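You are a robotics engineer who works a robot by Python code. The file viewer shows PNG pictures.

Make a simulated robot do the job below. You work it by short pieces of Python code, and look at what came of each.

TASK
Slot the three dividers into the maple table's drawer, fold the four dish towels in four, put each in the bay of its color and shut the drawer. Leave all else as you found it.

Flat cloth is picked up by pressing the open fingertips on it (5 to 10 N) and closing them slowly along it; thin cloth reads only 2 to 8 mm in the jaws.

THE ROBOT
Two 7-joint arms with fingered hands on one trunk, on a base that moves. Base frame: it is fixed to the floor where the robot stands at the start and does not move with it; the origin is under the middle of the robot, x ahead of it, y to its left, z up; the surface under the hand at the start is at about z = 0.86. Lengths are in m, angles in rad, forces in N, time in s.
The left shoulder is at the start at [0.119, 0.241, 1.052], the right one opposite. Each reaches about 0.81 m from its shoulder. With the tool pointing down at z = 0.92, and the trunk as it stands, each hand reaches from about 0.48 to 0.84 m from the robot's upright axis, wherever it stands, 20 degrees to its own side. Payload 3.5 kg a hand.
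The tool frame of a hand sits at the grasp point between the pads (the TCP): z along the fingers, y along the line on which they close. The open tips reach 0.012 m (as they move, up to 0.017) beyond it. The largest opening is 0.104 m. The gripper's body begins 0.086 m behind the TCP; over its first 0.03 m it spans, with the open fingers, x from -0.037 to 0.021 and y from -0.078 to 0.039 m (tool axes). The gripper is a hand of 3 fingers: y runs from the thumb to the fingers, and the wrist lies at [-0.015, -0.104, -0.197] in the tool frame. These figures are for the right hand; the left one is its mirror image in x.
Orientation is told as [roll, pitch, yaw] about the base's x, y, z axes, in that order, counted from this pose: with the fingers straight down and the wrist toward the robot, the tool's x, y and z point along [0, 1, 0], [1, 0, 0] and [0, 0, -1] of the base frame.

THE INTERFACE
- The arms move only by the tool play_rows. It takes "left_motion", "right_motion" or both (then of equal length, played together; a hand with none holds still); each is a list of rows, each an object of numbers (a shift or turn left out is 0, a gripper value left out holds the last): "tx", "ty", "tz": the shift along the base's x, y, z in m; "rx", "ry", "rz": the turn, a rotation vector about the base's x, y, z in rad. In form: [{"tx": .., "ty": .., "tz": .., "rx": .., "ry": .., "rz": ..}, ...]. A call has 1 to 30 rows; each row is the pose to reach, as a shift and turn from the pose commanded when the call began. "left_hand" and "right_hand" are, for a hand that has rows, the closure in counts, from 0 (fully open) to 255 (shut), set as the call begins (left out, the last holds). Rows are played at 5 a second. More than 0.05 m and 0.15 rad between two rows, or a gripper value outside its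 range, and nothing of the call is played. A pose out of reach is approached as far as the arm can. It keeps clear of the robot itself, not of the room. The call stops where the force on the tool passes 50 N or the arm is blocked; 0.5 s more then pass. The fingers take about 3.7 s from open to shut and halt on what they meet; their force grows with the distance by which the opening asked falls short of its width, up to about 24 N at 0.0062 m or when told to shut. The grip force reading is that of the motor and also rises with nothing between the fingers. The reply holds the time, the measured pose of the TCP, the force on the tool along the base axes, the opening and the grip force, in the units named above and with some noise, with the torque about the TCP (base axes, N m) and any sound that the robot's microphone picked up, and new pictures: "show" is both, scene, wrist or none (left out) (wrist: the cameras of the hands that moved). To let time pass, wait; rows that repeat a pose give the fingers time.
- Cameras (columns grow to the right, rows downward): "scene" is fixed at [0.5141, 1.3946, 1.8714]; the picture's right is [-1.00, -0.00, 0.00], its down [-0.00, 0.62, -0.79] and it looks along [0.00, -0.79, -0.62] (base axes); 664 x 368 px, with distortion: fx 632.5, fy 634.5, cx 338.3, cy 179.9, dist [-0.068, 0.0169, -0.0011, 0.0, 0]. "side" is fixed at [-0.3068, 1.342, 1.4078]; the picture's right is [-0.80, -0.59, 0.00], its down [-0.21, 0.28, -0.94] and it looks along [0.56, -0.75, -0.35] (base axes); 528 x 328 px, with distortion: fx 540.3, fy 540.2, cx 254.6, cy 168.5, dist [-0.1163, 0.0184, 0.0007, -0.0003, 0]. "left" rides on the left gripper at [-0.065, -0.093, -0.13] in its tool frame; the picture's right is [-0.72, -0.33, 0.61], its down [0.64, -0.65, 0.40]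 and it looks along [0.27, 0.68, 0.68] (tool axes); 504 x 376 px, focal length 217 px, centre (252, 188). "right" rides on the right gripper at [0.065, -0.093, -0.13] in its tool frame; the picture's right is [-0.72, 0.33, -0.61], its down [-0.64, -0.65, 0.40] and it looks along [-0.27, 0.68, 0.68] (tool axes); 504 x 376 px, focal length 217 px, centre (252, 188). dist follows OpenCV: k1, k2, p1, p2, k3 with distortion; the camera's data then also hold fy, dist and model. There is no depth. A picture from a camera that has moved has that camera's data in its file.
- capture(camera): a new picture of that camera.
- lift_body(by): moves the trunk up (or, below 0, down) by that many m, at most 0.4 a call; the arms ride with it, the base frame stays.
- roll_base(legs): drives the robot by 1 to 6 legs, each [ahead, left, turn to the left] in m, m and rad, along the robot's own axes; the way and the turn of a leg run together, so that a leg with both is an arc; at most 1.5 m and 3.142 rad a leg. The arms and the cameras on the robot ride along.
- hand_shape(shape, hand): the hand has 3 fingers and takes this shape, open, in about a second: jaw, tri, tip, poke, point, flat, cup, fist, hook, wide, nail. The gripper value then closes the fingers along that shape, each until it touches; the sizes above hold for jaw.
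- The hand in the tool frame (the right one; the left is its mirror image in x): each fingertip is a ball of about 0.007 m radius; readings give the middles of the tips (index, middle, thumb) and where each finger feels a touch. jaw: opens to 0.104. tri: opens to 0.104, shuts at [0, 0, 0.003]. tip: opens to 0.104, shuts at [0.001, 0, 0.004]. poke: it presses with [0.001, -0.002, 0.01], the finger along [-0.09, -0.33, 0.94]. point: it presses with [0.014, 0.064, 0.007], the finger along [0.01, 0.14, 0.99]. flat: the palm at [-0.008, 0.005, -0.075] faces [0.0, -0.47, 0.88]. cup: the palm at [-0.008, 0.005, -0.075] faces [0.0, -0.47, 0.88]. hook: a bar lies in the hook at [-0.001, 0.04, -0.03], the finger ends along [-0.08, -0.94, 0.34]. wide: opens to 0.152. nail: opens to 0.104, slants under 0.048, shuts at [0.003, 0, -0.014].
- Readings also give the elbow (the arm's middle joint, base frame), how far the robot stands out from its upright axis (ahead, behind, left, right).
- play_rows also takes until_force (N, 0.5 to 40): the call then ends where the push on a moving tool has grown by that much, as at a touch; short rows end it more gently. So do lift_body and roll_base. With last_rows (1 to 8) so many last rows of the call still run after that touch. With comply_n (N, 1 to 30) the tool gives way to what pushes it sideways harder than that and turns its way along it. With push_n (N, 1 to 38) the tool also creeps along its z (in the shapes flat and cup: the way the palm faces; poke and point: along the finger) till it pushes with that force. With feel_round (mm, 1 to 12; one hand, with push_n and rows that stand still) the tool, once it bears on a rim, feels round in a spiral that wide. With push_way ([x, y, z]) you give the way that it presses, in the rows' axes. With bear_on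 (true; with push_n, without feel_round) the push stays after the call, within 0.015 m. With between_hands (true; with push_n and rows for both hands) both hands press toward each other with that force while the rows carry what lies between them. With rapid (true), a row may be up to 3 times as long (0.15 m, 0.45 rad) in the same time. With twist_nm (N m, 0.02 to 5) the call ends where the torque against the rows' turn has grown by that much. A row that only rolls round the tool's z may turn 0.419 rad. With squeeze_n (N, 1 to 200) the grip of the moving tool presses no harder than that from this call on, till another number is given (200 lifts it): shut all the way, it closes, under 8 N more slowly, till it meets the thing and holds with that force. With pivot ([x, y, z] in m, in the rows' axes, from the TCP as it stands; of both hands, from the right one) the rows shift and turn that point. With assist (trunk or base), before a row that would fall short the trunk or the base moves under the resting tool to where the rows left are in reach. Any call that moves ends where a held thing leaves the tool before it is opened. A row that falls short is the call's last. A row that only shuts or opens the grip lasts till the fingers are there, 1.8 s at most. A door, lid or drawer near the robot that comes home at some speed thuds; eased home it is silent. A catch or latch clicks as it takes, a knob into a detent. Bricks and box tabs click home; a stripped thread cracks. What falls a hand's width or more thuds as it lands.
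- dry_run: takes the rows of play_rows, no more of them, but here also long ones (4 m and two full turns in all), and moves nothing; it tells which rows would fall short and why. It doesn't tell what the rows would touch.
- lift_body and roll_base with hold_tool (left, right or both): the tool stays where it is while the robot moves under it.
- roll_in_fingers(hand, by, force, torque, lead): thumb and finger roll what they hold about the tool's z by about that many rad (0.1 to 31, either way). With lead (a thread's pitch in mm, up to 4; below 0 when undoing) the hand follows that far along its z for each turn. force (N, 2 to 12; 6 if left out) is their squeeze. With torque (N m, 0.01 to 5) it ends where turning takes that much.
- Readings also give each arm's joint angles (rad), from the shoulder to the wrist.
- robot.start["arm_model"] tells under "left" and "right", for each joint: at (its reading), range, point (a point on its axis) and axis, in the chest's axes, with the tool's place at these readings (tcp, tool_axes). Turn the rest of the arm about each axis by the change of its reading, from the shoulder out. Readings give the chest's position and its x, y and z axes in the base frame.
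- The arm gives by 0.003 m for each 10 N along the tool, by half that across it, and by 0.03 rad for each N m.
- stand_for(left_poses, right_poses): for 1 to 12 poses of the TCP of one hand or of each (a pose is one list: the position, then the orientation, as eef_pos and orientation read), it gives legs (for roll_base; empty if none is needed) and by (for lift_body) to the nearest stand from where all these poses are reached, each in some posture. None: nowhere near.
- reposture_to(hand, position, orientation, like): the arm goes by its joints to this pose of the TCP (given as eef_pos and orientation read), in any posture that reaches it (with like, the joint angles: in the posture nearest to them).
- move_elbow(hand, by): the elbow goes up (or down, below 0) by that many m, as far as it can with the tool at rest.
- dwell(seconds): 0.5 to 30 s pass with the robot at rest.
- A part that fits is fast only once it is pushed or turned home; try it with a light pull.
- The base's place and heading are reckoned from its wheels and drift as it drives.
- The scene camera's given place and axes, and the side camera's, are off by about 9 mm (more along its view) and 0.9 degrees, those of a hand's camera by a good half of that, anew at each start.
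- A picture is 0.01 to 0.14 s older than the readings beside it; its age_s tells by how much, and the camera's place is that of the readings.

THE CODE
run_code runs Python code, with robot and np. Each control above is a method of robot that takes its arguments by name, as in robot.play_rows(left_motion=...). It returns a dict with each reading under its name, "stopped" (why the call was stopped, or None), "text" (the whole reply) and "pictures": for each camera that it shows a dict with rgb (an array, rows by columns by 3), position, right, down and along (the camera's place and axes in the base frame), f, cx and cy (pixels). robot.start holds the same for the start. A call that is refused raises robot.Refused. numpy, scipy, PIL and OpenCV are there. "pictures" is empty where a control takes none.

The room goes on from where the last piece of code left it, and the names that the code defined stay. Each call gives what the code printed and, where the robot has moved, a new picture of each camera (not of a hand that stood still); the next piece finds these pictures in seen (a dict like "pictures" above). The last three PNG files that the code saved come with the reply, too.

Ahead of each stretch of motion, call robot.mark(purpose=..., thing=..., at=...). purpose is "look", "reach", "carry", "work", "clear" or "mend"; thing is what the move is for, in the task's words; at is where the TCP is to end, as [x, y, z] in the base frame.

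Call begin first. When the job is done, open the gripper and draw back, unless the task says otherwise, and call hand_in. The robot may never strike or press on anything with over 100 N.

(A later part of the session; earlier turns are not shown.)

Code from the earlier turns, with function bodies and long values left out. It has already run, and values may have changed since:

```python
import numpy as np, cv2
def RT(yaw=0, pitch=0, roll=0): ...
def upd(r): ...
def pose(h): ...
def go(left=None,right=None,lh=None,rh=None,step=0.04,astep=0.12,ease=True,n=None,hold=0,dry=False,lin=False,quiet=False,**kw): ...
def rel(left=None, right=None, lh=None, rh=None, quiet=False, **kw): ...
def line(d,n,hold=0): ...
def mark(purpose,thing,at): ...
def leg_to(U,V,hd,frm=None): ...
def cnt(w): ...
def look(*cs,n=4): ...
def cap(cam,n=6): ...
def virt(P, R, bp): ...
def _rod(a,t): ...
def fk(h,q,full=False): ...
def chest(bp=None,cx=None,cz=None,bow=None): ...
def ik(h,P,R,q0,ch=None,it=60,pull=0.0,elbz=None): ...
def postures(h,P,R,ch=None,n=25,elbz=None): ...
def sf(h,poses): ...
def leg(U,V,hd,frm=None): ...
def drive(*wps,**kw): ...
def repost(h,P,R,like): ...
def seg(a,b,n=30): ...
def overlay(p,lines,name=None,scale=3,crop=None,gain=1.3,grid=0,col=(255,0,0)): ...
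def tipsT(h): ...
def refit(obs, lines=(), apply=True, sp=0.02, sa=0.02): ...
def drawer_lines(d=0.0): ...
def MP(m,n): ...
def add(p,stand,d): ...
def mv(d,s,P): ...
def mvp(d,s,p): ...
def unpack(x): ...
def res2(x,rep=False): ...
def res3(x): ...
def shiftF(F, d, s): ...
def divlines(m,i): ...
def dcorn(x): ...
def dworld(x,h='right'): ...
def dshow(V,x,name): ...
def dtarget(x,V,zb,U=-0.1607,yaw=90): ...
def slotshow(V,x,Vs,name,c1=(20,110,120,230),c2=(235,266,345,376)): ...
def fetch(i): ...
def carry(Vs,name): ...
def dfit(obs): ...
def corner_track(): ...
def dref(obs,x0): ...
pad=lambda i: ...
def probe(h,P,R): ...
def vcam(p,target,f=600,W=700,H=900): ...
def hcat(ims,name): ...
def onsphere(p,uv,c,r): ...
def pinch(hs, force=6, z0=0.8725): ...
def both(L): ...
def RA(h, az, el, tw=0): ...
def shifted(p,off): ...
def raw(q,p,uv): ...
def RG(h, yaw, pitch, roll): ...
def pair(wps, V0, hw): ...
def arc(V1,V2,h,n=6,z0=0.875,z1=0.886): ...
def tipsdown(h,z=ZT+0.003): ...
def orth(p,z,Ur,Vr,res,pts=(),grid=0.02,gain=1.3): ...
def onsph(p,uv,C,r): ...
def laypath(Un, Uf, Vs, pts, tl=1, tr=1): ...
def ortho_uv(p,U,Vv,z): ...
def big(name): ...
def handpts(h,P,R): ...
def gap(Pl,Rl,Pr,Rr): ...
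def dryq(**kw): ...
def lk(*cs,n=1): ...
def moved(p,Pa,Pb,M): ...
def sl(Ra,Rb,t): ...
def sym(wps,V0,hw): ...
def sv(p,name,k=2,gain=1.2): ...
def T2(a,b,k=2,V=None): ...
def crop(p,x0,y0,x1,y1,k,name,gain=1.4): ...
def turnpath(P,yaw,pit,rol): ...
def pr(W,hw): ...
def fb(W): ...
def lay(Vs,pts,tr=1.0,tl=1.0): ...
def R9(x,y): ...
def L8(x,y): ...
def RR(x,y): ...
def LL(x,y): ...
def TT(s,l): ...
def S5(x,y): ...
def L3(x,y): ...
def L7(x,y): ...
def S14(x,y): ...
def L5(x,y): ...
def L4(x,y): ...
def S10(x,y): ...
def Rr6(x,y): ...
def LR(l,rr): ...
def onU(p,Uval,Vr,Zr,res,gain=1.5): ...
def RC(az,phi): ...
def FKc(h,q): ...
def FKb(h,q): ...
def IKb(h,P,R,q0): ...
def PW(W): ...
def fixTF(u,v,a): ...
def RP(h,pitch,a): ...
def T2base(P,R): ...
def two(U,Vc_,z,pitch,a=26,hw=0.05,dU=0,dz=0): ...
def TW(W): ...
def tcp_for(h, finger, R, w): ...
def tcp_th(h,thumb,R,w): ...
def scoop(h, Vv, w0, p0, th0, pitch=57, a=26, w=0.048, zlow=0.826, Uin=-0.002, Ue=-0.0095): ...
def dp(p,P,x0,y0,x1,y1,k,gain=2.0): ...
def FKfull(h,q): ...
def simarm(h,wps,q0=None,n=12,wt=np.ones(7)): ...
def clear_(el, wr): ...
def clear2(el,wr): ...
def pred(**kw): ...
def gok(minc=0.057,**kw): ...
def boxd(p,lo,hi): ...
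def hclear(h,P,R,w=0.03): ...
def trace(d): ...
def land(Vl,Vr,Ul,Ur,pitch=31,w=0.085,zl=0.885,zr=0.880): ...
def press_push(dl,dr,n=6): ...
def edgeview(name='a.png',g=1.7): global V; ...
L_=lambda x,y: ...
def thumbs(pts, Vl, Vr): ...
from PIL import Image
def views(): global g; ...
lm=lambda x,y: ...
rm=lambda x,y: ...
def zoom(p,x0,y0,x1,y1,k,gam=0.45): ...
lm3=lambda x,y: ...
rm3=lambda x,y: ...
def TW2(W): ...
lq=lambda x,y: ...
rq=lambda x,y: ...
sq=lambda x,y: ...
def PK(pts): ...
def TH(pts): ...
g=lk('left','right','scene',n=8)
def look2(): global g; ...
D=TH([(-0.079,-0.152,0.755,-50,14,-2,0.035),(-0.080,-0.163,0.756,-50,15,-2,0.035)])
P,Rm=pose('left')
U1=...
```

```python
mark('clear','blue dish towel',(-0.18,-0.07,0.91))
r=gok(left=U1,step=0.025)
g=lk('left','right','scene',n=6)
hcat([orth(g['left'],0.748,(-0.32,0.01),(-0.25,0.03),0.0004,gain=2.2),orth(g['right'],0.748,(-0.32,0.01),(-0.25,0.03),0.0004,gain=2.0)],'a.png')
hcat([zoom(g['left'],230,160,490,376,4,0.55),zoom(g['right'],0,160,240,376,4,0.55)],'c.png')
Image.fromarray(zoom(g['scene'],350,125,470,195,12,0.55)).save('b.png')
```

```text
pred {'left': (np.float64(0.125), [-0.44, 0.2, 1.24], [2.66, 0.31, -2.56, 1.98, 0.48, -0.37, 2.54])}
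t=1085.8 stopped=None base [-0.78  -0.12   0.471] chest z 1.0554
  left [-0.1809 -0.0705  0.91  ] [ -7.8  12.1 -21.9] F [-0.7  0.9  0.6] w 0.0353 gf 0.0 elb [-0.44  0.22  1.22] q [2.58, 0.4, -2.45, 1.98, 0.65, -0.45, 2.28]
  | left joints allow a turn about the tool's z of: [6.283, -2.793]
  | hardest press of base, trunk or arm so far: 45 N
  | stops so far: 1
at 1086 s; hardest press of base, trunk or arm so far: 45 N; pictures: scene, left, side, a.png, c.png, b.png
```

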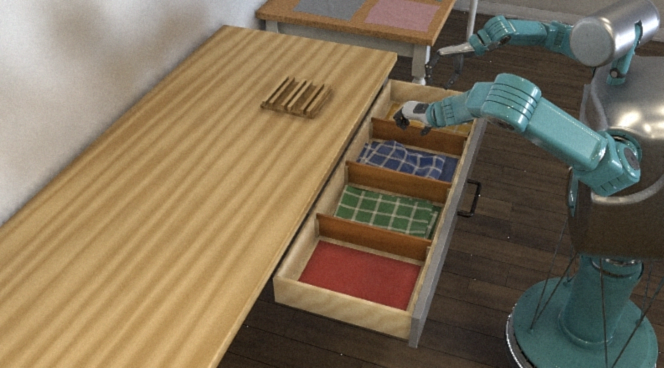

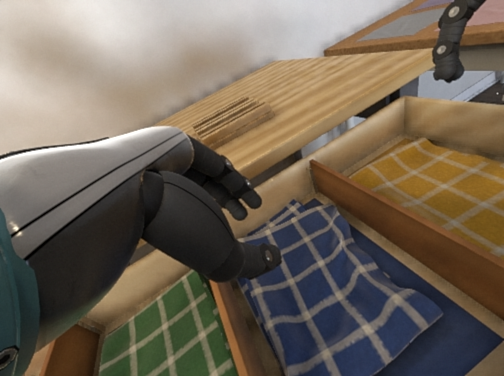

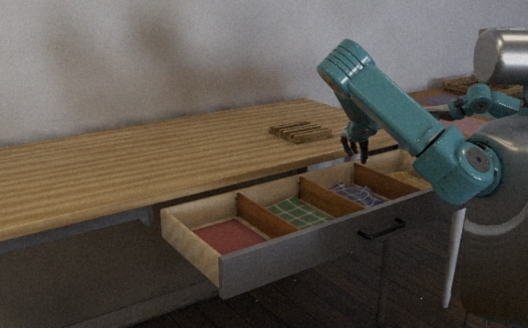

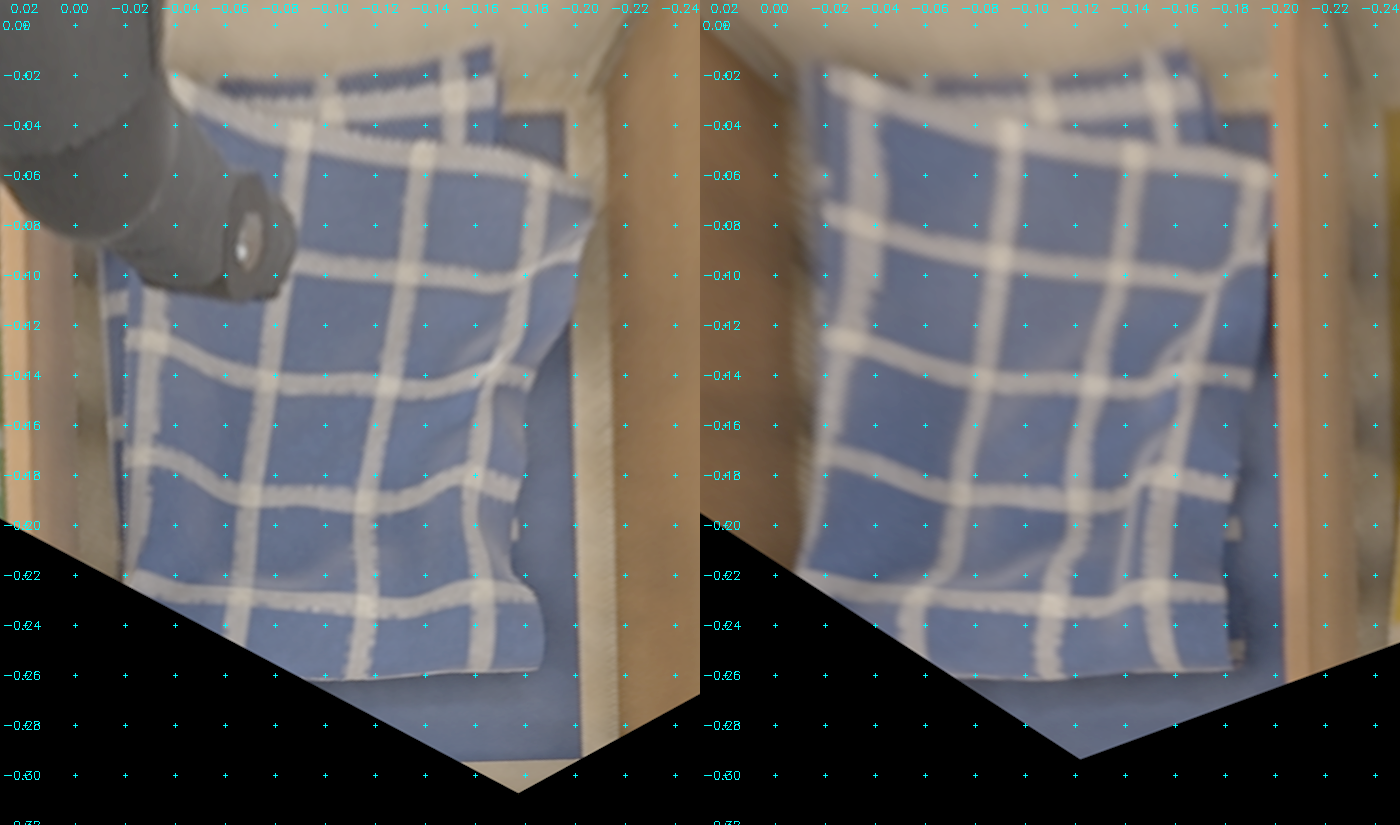

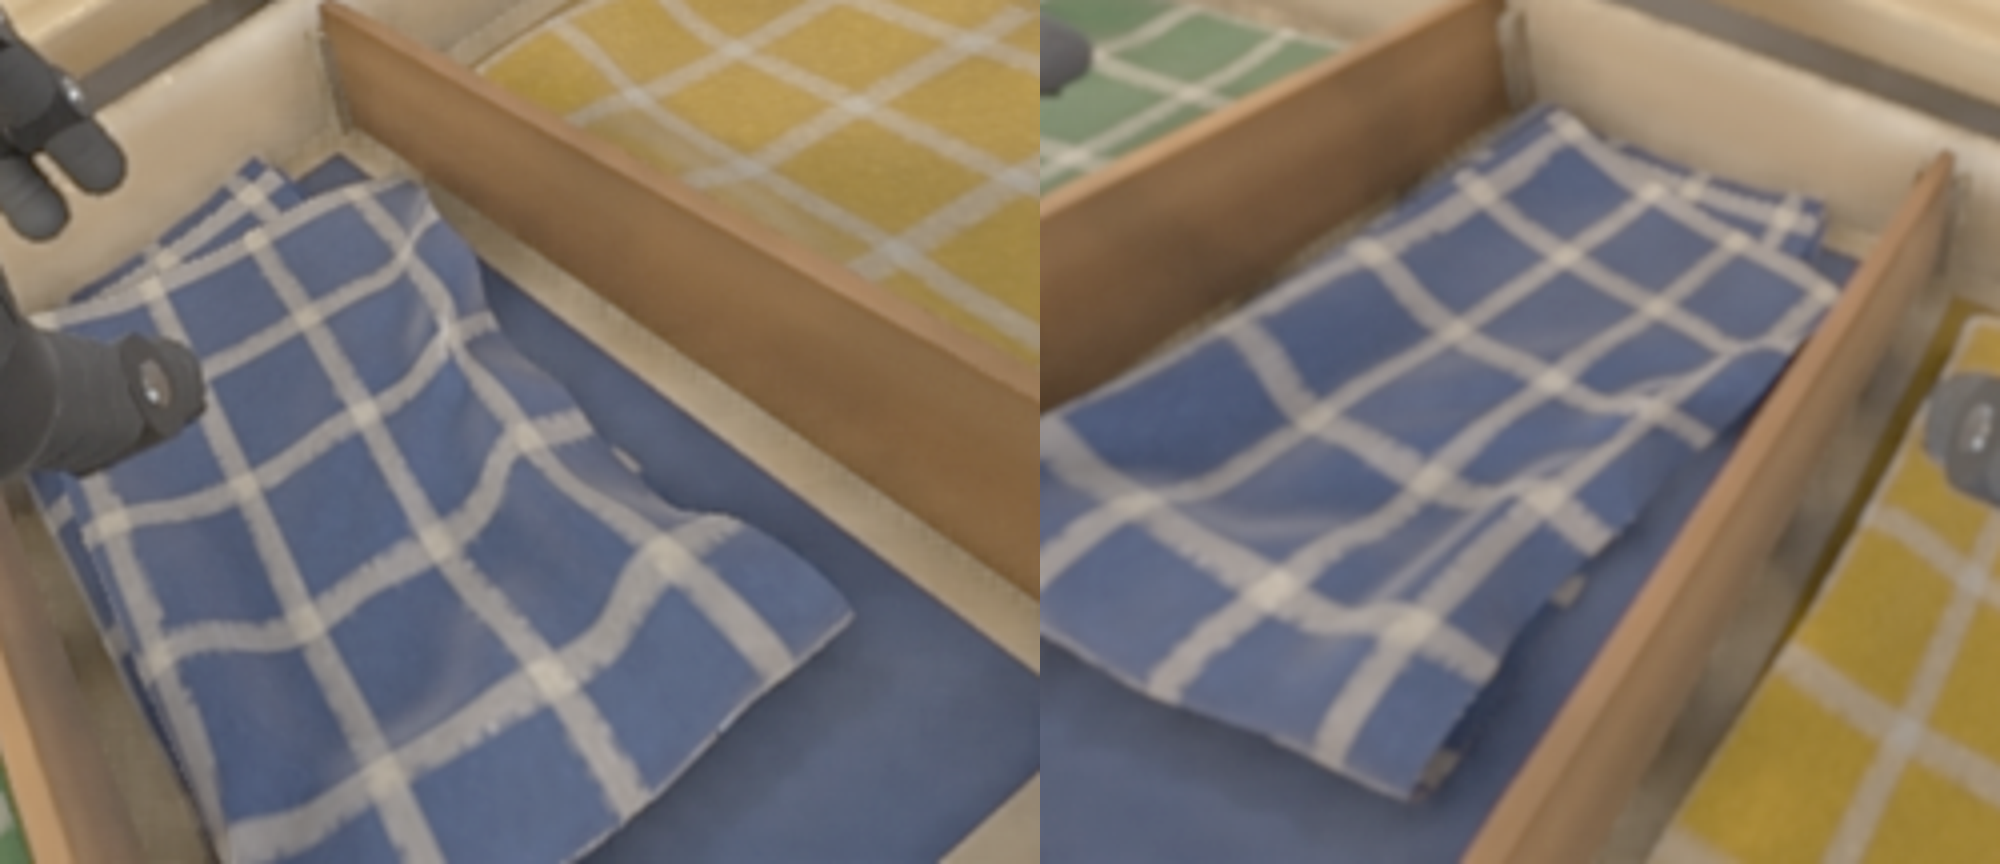

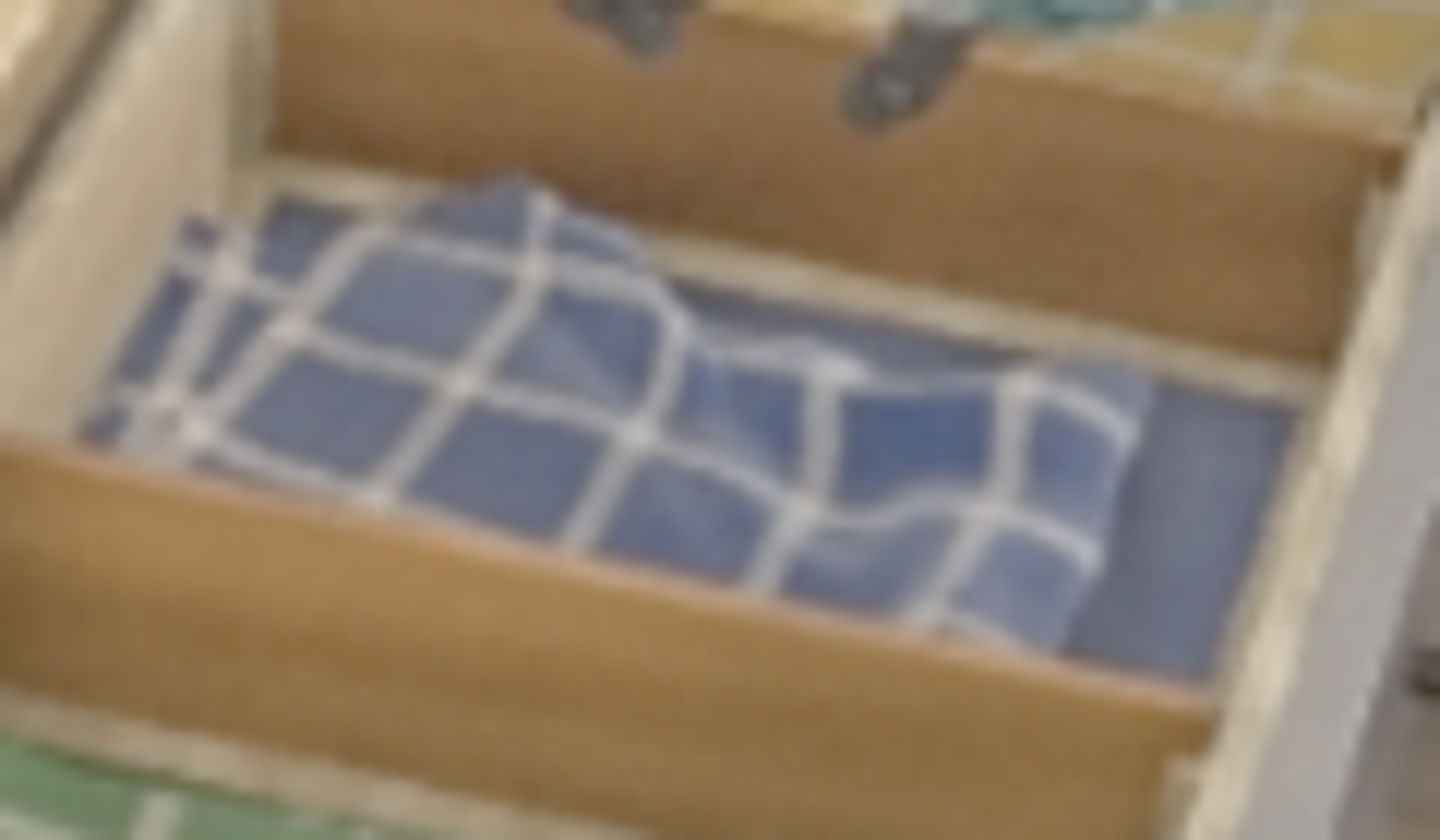

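```python
mark('mend','blue dish towel',(-0.08,-0.19,0.752))
C=PK([(-0.11,-0.15,0.84,16,26),(-0.077,-0.190,0.78,19,28),(-0.075,-0.194,0.7505,19,28)])
E=PK([(-0.045,-0.180,0.748,19,28)])
print(dryq(left=C+E)); print(pred(left=C+E)); print([hclear('left',e[0],e[1],0.0) for e in C+E])
r=robot.hand_shape(shape='poke',hand='left'); upd(r)
r=gok(left=C,step=0.025)
print(np.round(tipsT('left')[0],4))
g=lk('left','right','scene',n=4)
hcat([zoom(g['left'],200,150,360,300,6,0.5),zoom(g['right'],85,180,235,330,6,0.5)],'a.png')
Image.fromarray(zoom(g['scene'],350,115,460,185,12,0.55)).save('b.png')
```

```text
every row is in reach
{'left': (np.float64(0.065), [-0.36, 0.11, 1.02], [1.83, 0.01, -2.26, 1.07, 0.24, -0.45, 2.49])}
[(np.float64(0.072), 0, 6), (np.float64(0.027), 0, 6), (np.float64(0.023), 0, 6), (np.float64(0.01), 8, 2)]
pred {'left': (np.float64(0.068), [-0.36, 0.11, 1.03], [1.86, 0.02, -2.24, 1.23, 0.22, -0.58, 2.51])}
t=1090.1 stopped=None base [-0.78  -0.12   0.471] chest z 1.0539
  left [-0.0796 -0.1907  0.751 ] [  0.1  18.7 -28.1] F [-1.   1.5  0.4] w 0.0 gf 0.0 elb [-0.36  0.13  1.  ] q [1.73, 0.11, -2.0, 1.23, 0.25, -0.62, 2.21]
  | left joints allow a turn about the tool's z of: [1.396, -1.396]
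  | hardest press of base, trunk or arm so far: 45 N
  | stops so far: 1
[-0.0781 -0.1941  0.75  ]
at 1090 s; hardest press of base, trunk or arm so far: 45 N; pictures: scene, left, side, a.png, b.png
```

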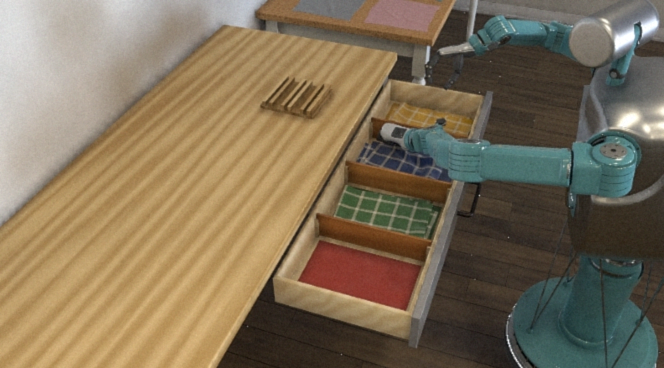

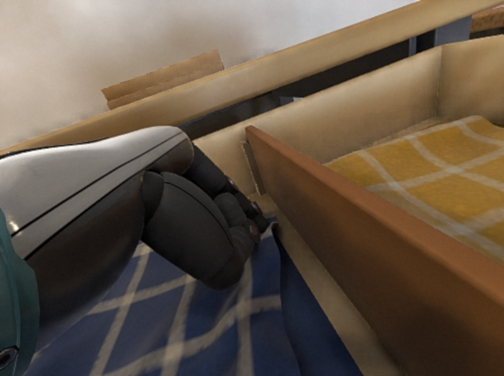

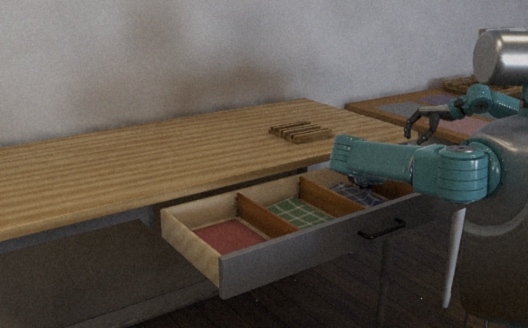

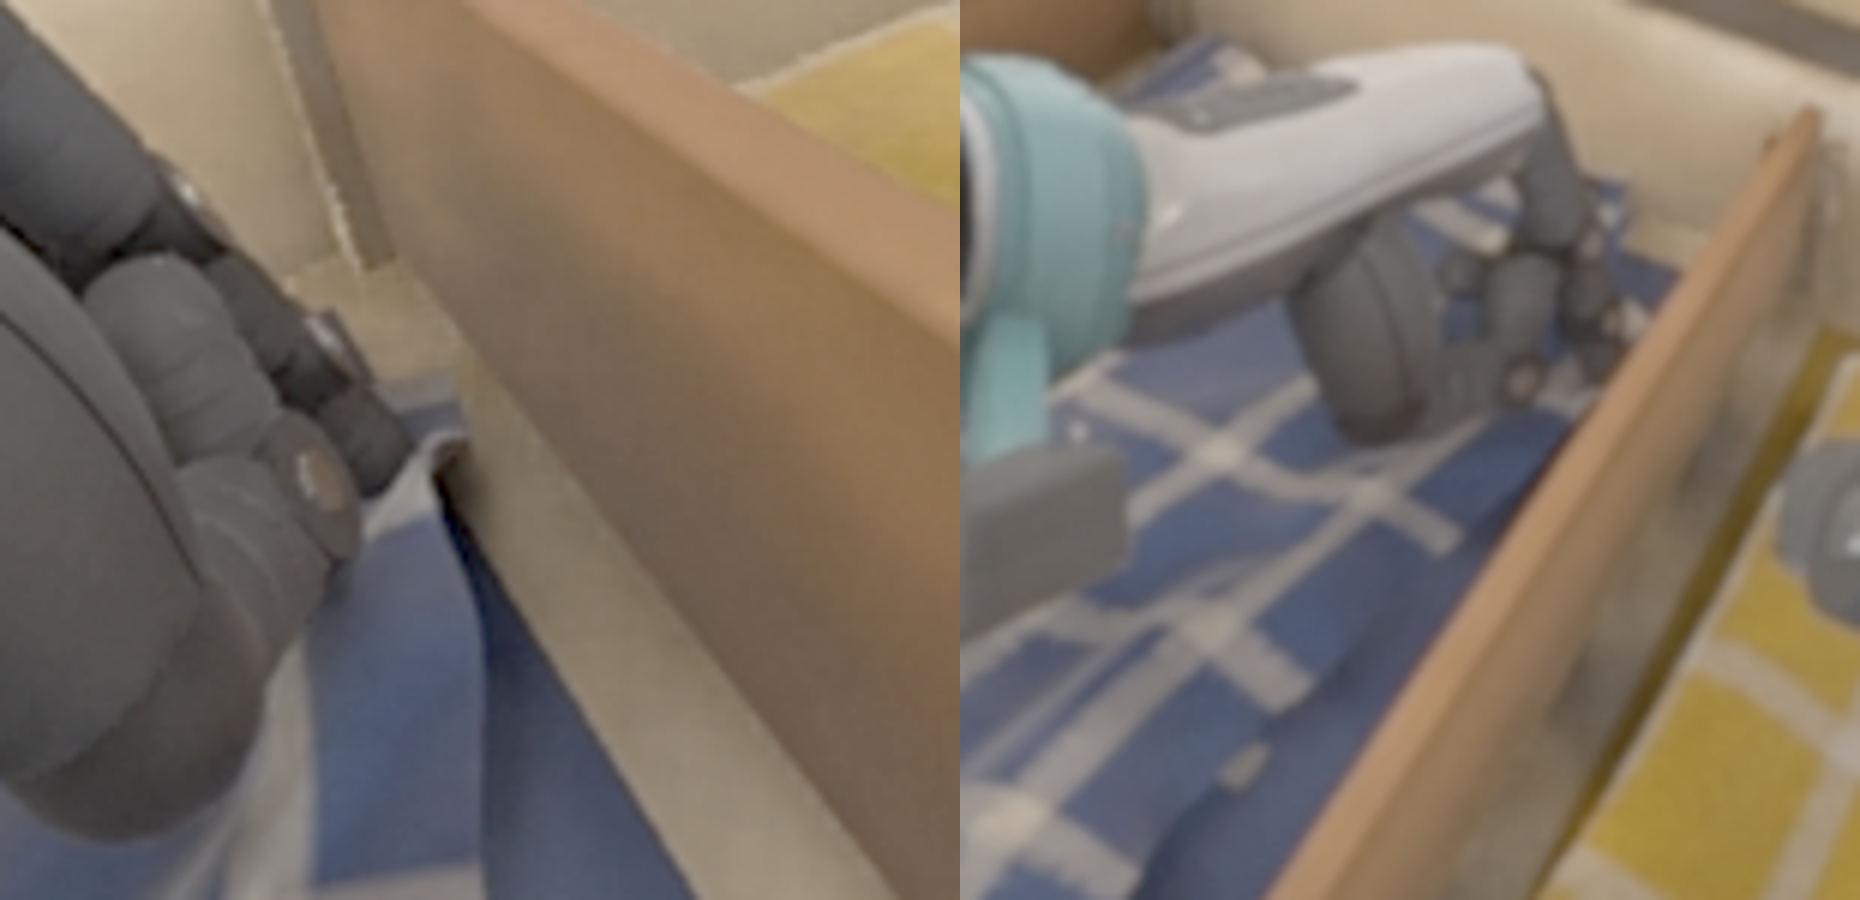

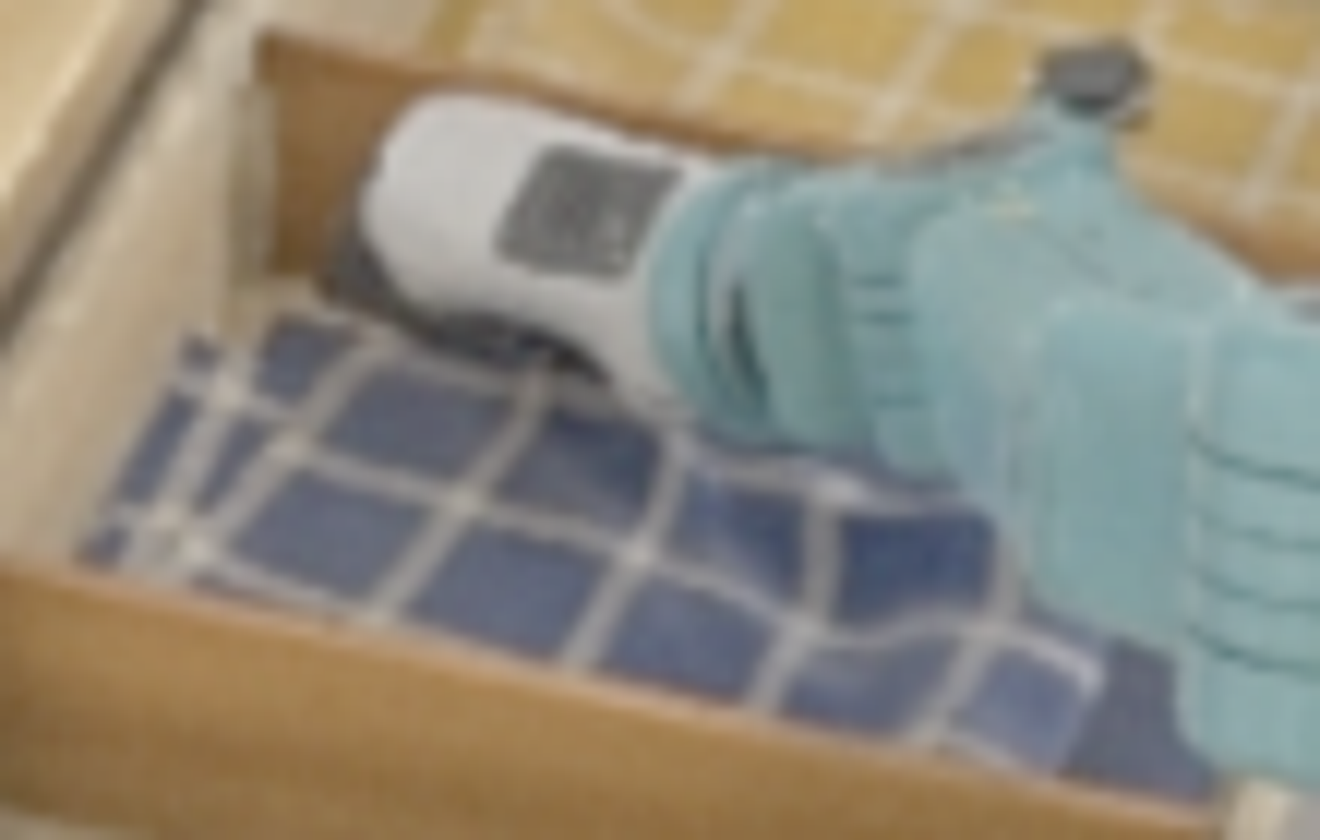

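```python
P,Rm=pose('left')
pp=pred(left=[(P+np.array([0.032,0.014,-0.004]),Rm)]); print(pp)
if pp['left'][0]>0.052:
    n=7
    r=rel(left=[(0,0,-0.002),(0,0,-0.003),(0,0,-0.003)]+[(0.032*(i+1)/n,0.014*(i+1)/n,-0.003) for i in range(n)],push_n=1.5,push_way=[0,0,-1])
    print(np.round(tipsT('left')[0],4))
    g=lk('left','right','scene',n=4)
    hcat([zoom(g['left'],200,150,400,350,5,0.5),zoom(g['right'],30,170,230,370,5,0.5)],'a.png')
    Image.fromarray(zoom(g['scene'],350,115,460,185,12,0.55)).save('b.png')
```

```text
{'left': (np.float64(0.064), [-0.36, 0.12, 0.99], [1.72, 0.07, -2.02, 1.05, 0.29, -0.48, 2.17])}
t=1092.8 stopped=None base [-0.78  -0.12   0.471] chest z 1.0538
  left [-0.0478 -0.177   0.7477] [  0.1  18.8 -28.1] F [-1.5  0.4  1.2] w 0.0 gf 0.0 elb [-0.36  0.12  0.99] q [1.71, 0.08, -2.0, 1.06, 0.3, -0.48, 2.15]
  | left joints allow a turn about the tool's z of: [1.047, -1.047]
  | hardest press of base, trunk or arm so far: 45 N
  | stops so far: 1
[-0.047  -0.1798  0.7462]
at 1093 s; hardest press of base, trunk or arm so far: 45 N; pictures: scene, left, side, a.png, b.png
```

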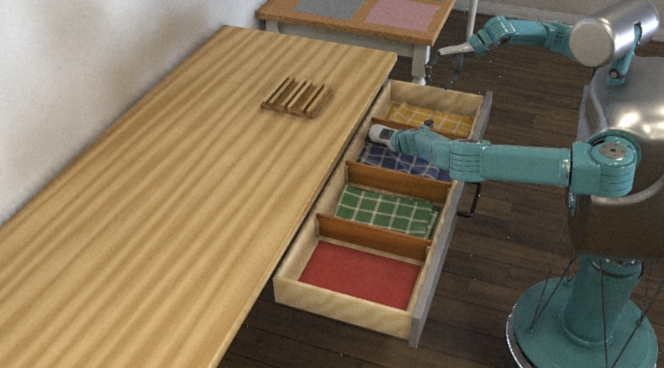

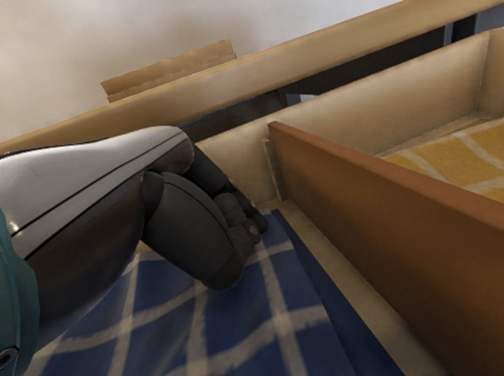

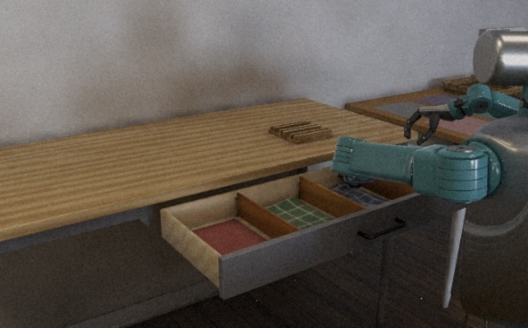

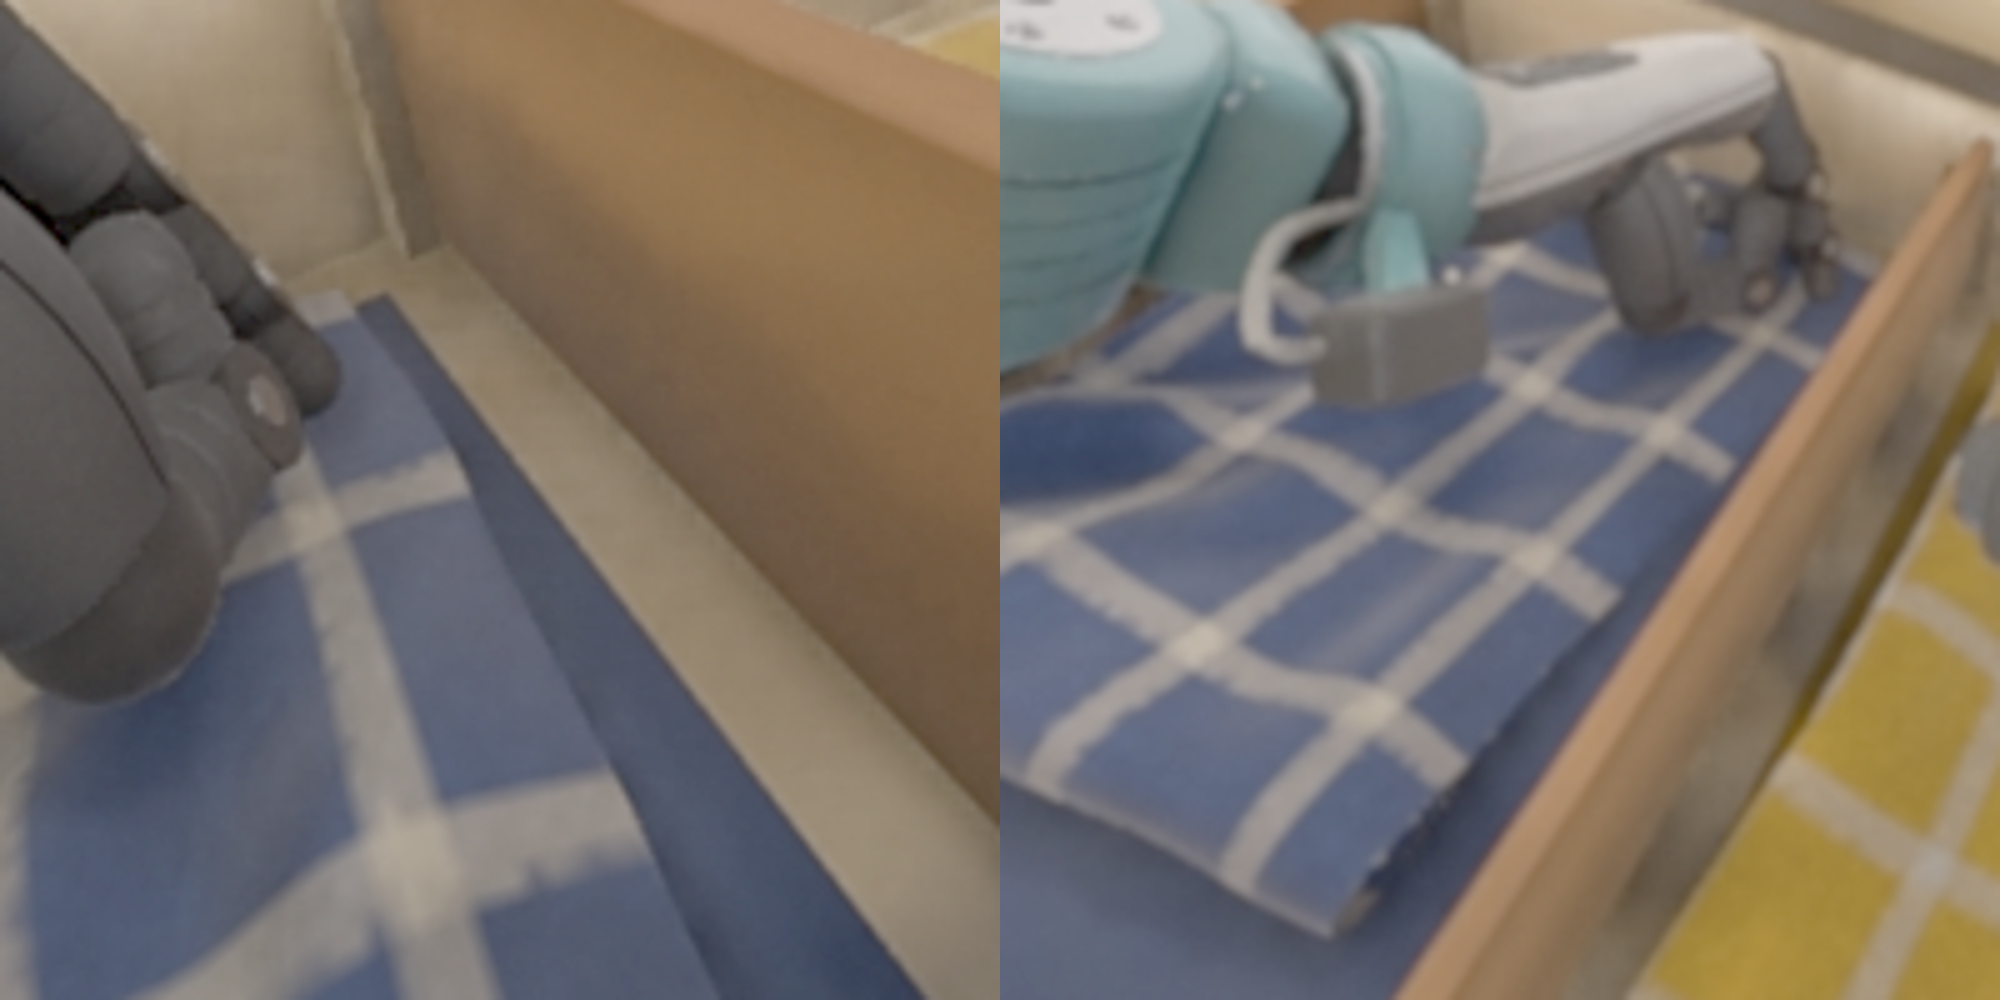

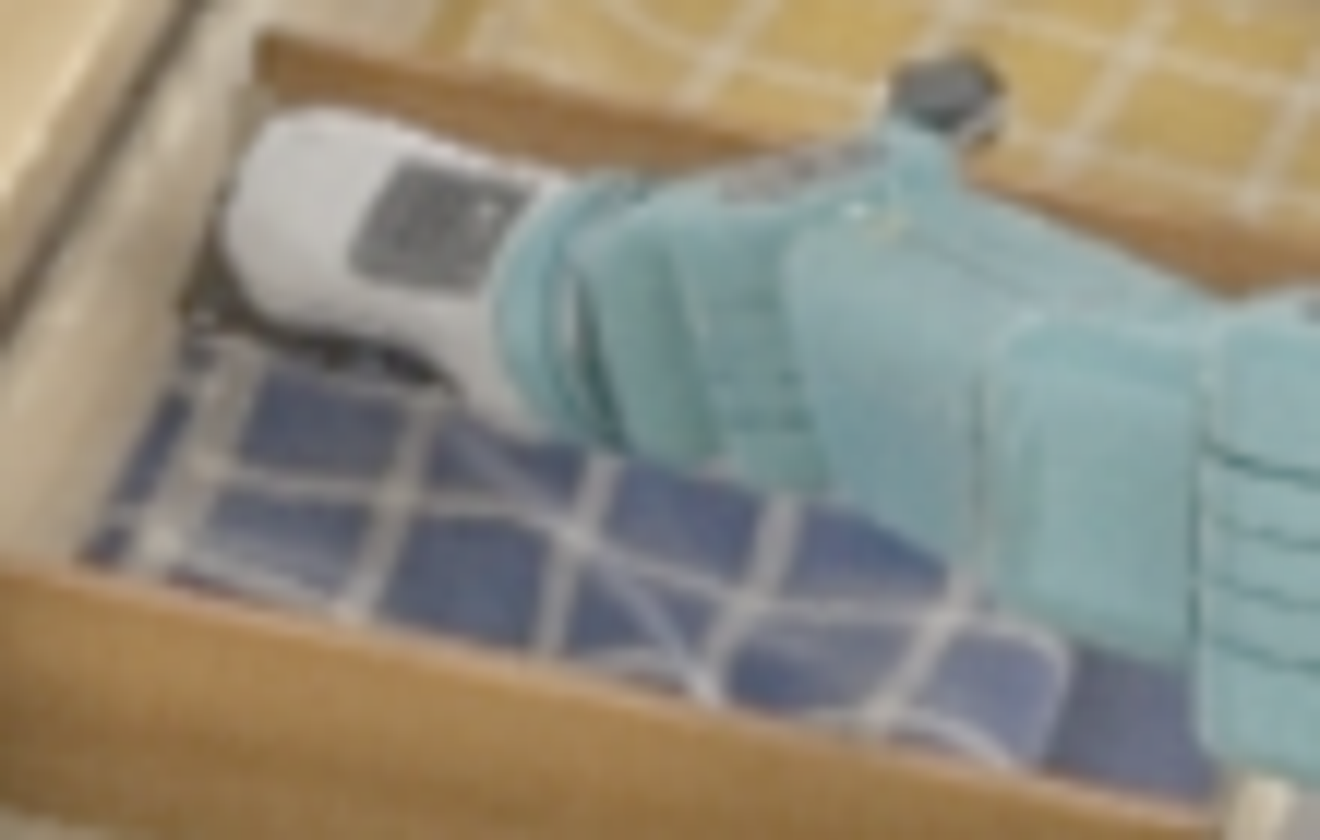

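```python
P,Rm=pose('left')
mark('clear','blue dish towel',(-0.2,-0.06,0.91))
Ul=[(P+np.array([-0.003,0.0,0.025]),Rm),(P+np.array([-0.025,0.015,0.08]),Rm),(np.array([-0.13,-0.10,0.885]),RP('left',15,26)),(np.array([-0.19,-0.055,0.91]),RP('left',13,26))]
Pr,Rr_=pose('right')
Ur=[(Pr,Rr_),(Pr+np.array([0,0.01,0]),Rr_),(np.array([-0.19,-0.24,0.92]),RP('right',12,28)),(np.array([-0.19,-0.18,0.91]),RP('right',13,26))]
r=gok(left=Ul,right=Ur,step=0.03)
g=lk('left','right','scene',n=6)
hcat([orth(g['left'],0.748,(-0.32,0.01),(-0.25,0.03),0.0004,gain=2.2),orth(g['right'],0.748,(-0.32,0.01),(-0.25,0.03),0.0004,gain=2.0)],'a.png')
hcat([zoom(g['left'],230,160,490,376,4,0.55),zoom(g['right'],20,160,260,376,4,0.55)],'c.png')
Image.fromarray(zoom(g['scene'],350,125,470,195,12,0.55)).save('b.png')
```

```text
pred {'left': (np.float64(0.067), [-0.43, 0.29, 1.14], [2.3, 0.67, -2.07, 2.1, 0.7, -0.8, 2.03]), 'right': (np.float64(0.162), [-0.42, -0.53, 0.96], [1.43, 0.68, -1.06, 2.11, 0.67, -1.27, 1.4])}
t=1095.3 stopped=None base [-0.78  -0.12   0.471] chest z 1.0544
  left [-0.1899 -0.0542  0.9094] [  0.1  13.3 -26. ] F [-0.2  0.5  1. ] w 0.0 gf 0.0 elb [-0.43  0.29  1.14] q [2.29, 0.67, -2.07, 2.1, 0.69, -0.8, 2.04]
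  right [-0.1902 -0.1795  0.91  ] [ 0.1 13.  26.1] F [ 0.3  0.2 -1.8] w 0.0349 gf 0.1 elb [-0.42 -0.52  0.96] q [1.42, 0.67, -1.04, 2.1, 0.67, -1.28, 1.39]
  | left joints allow a turn about the tool's z of: [6.283, -2.618]
  | right joints allow a turn about the tool's z of: [1.92, -0.873]
  | hardest press of base, trunk or arm so far: 45 N
  | stops so far: 1
at 1095 s; hardest press of base, trunk or arm so far: 45 N; pictures: scene, right, left, side, a.png, c.png, b.png
```

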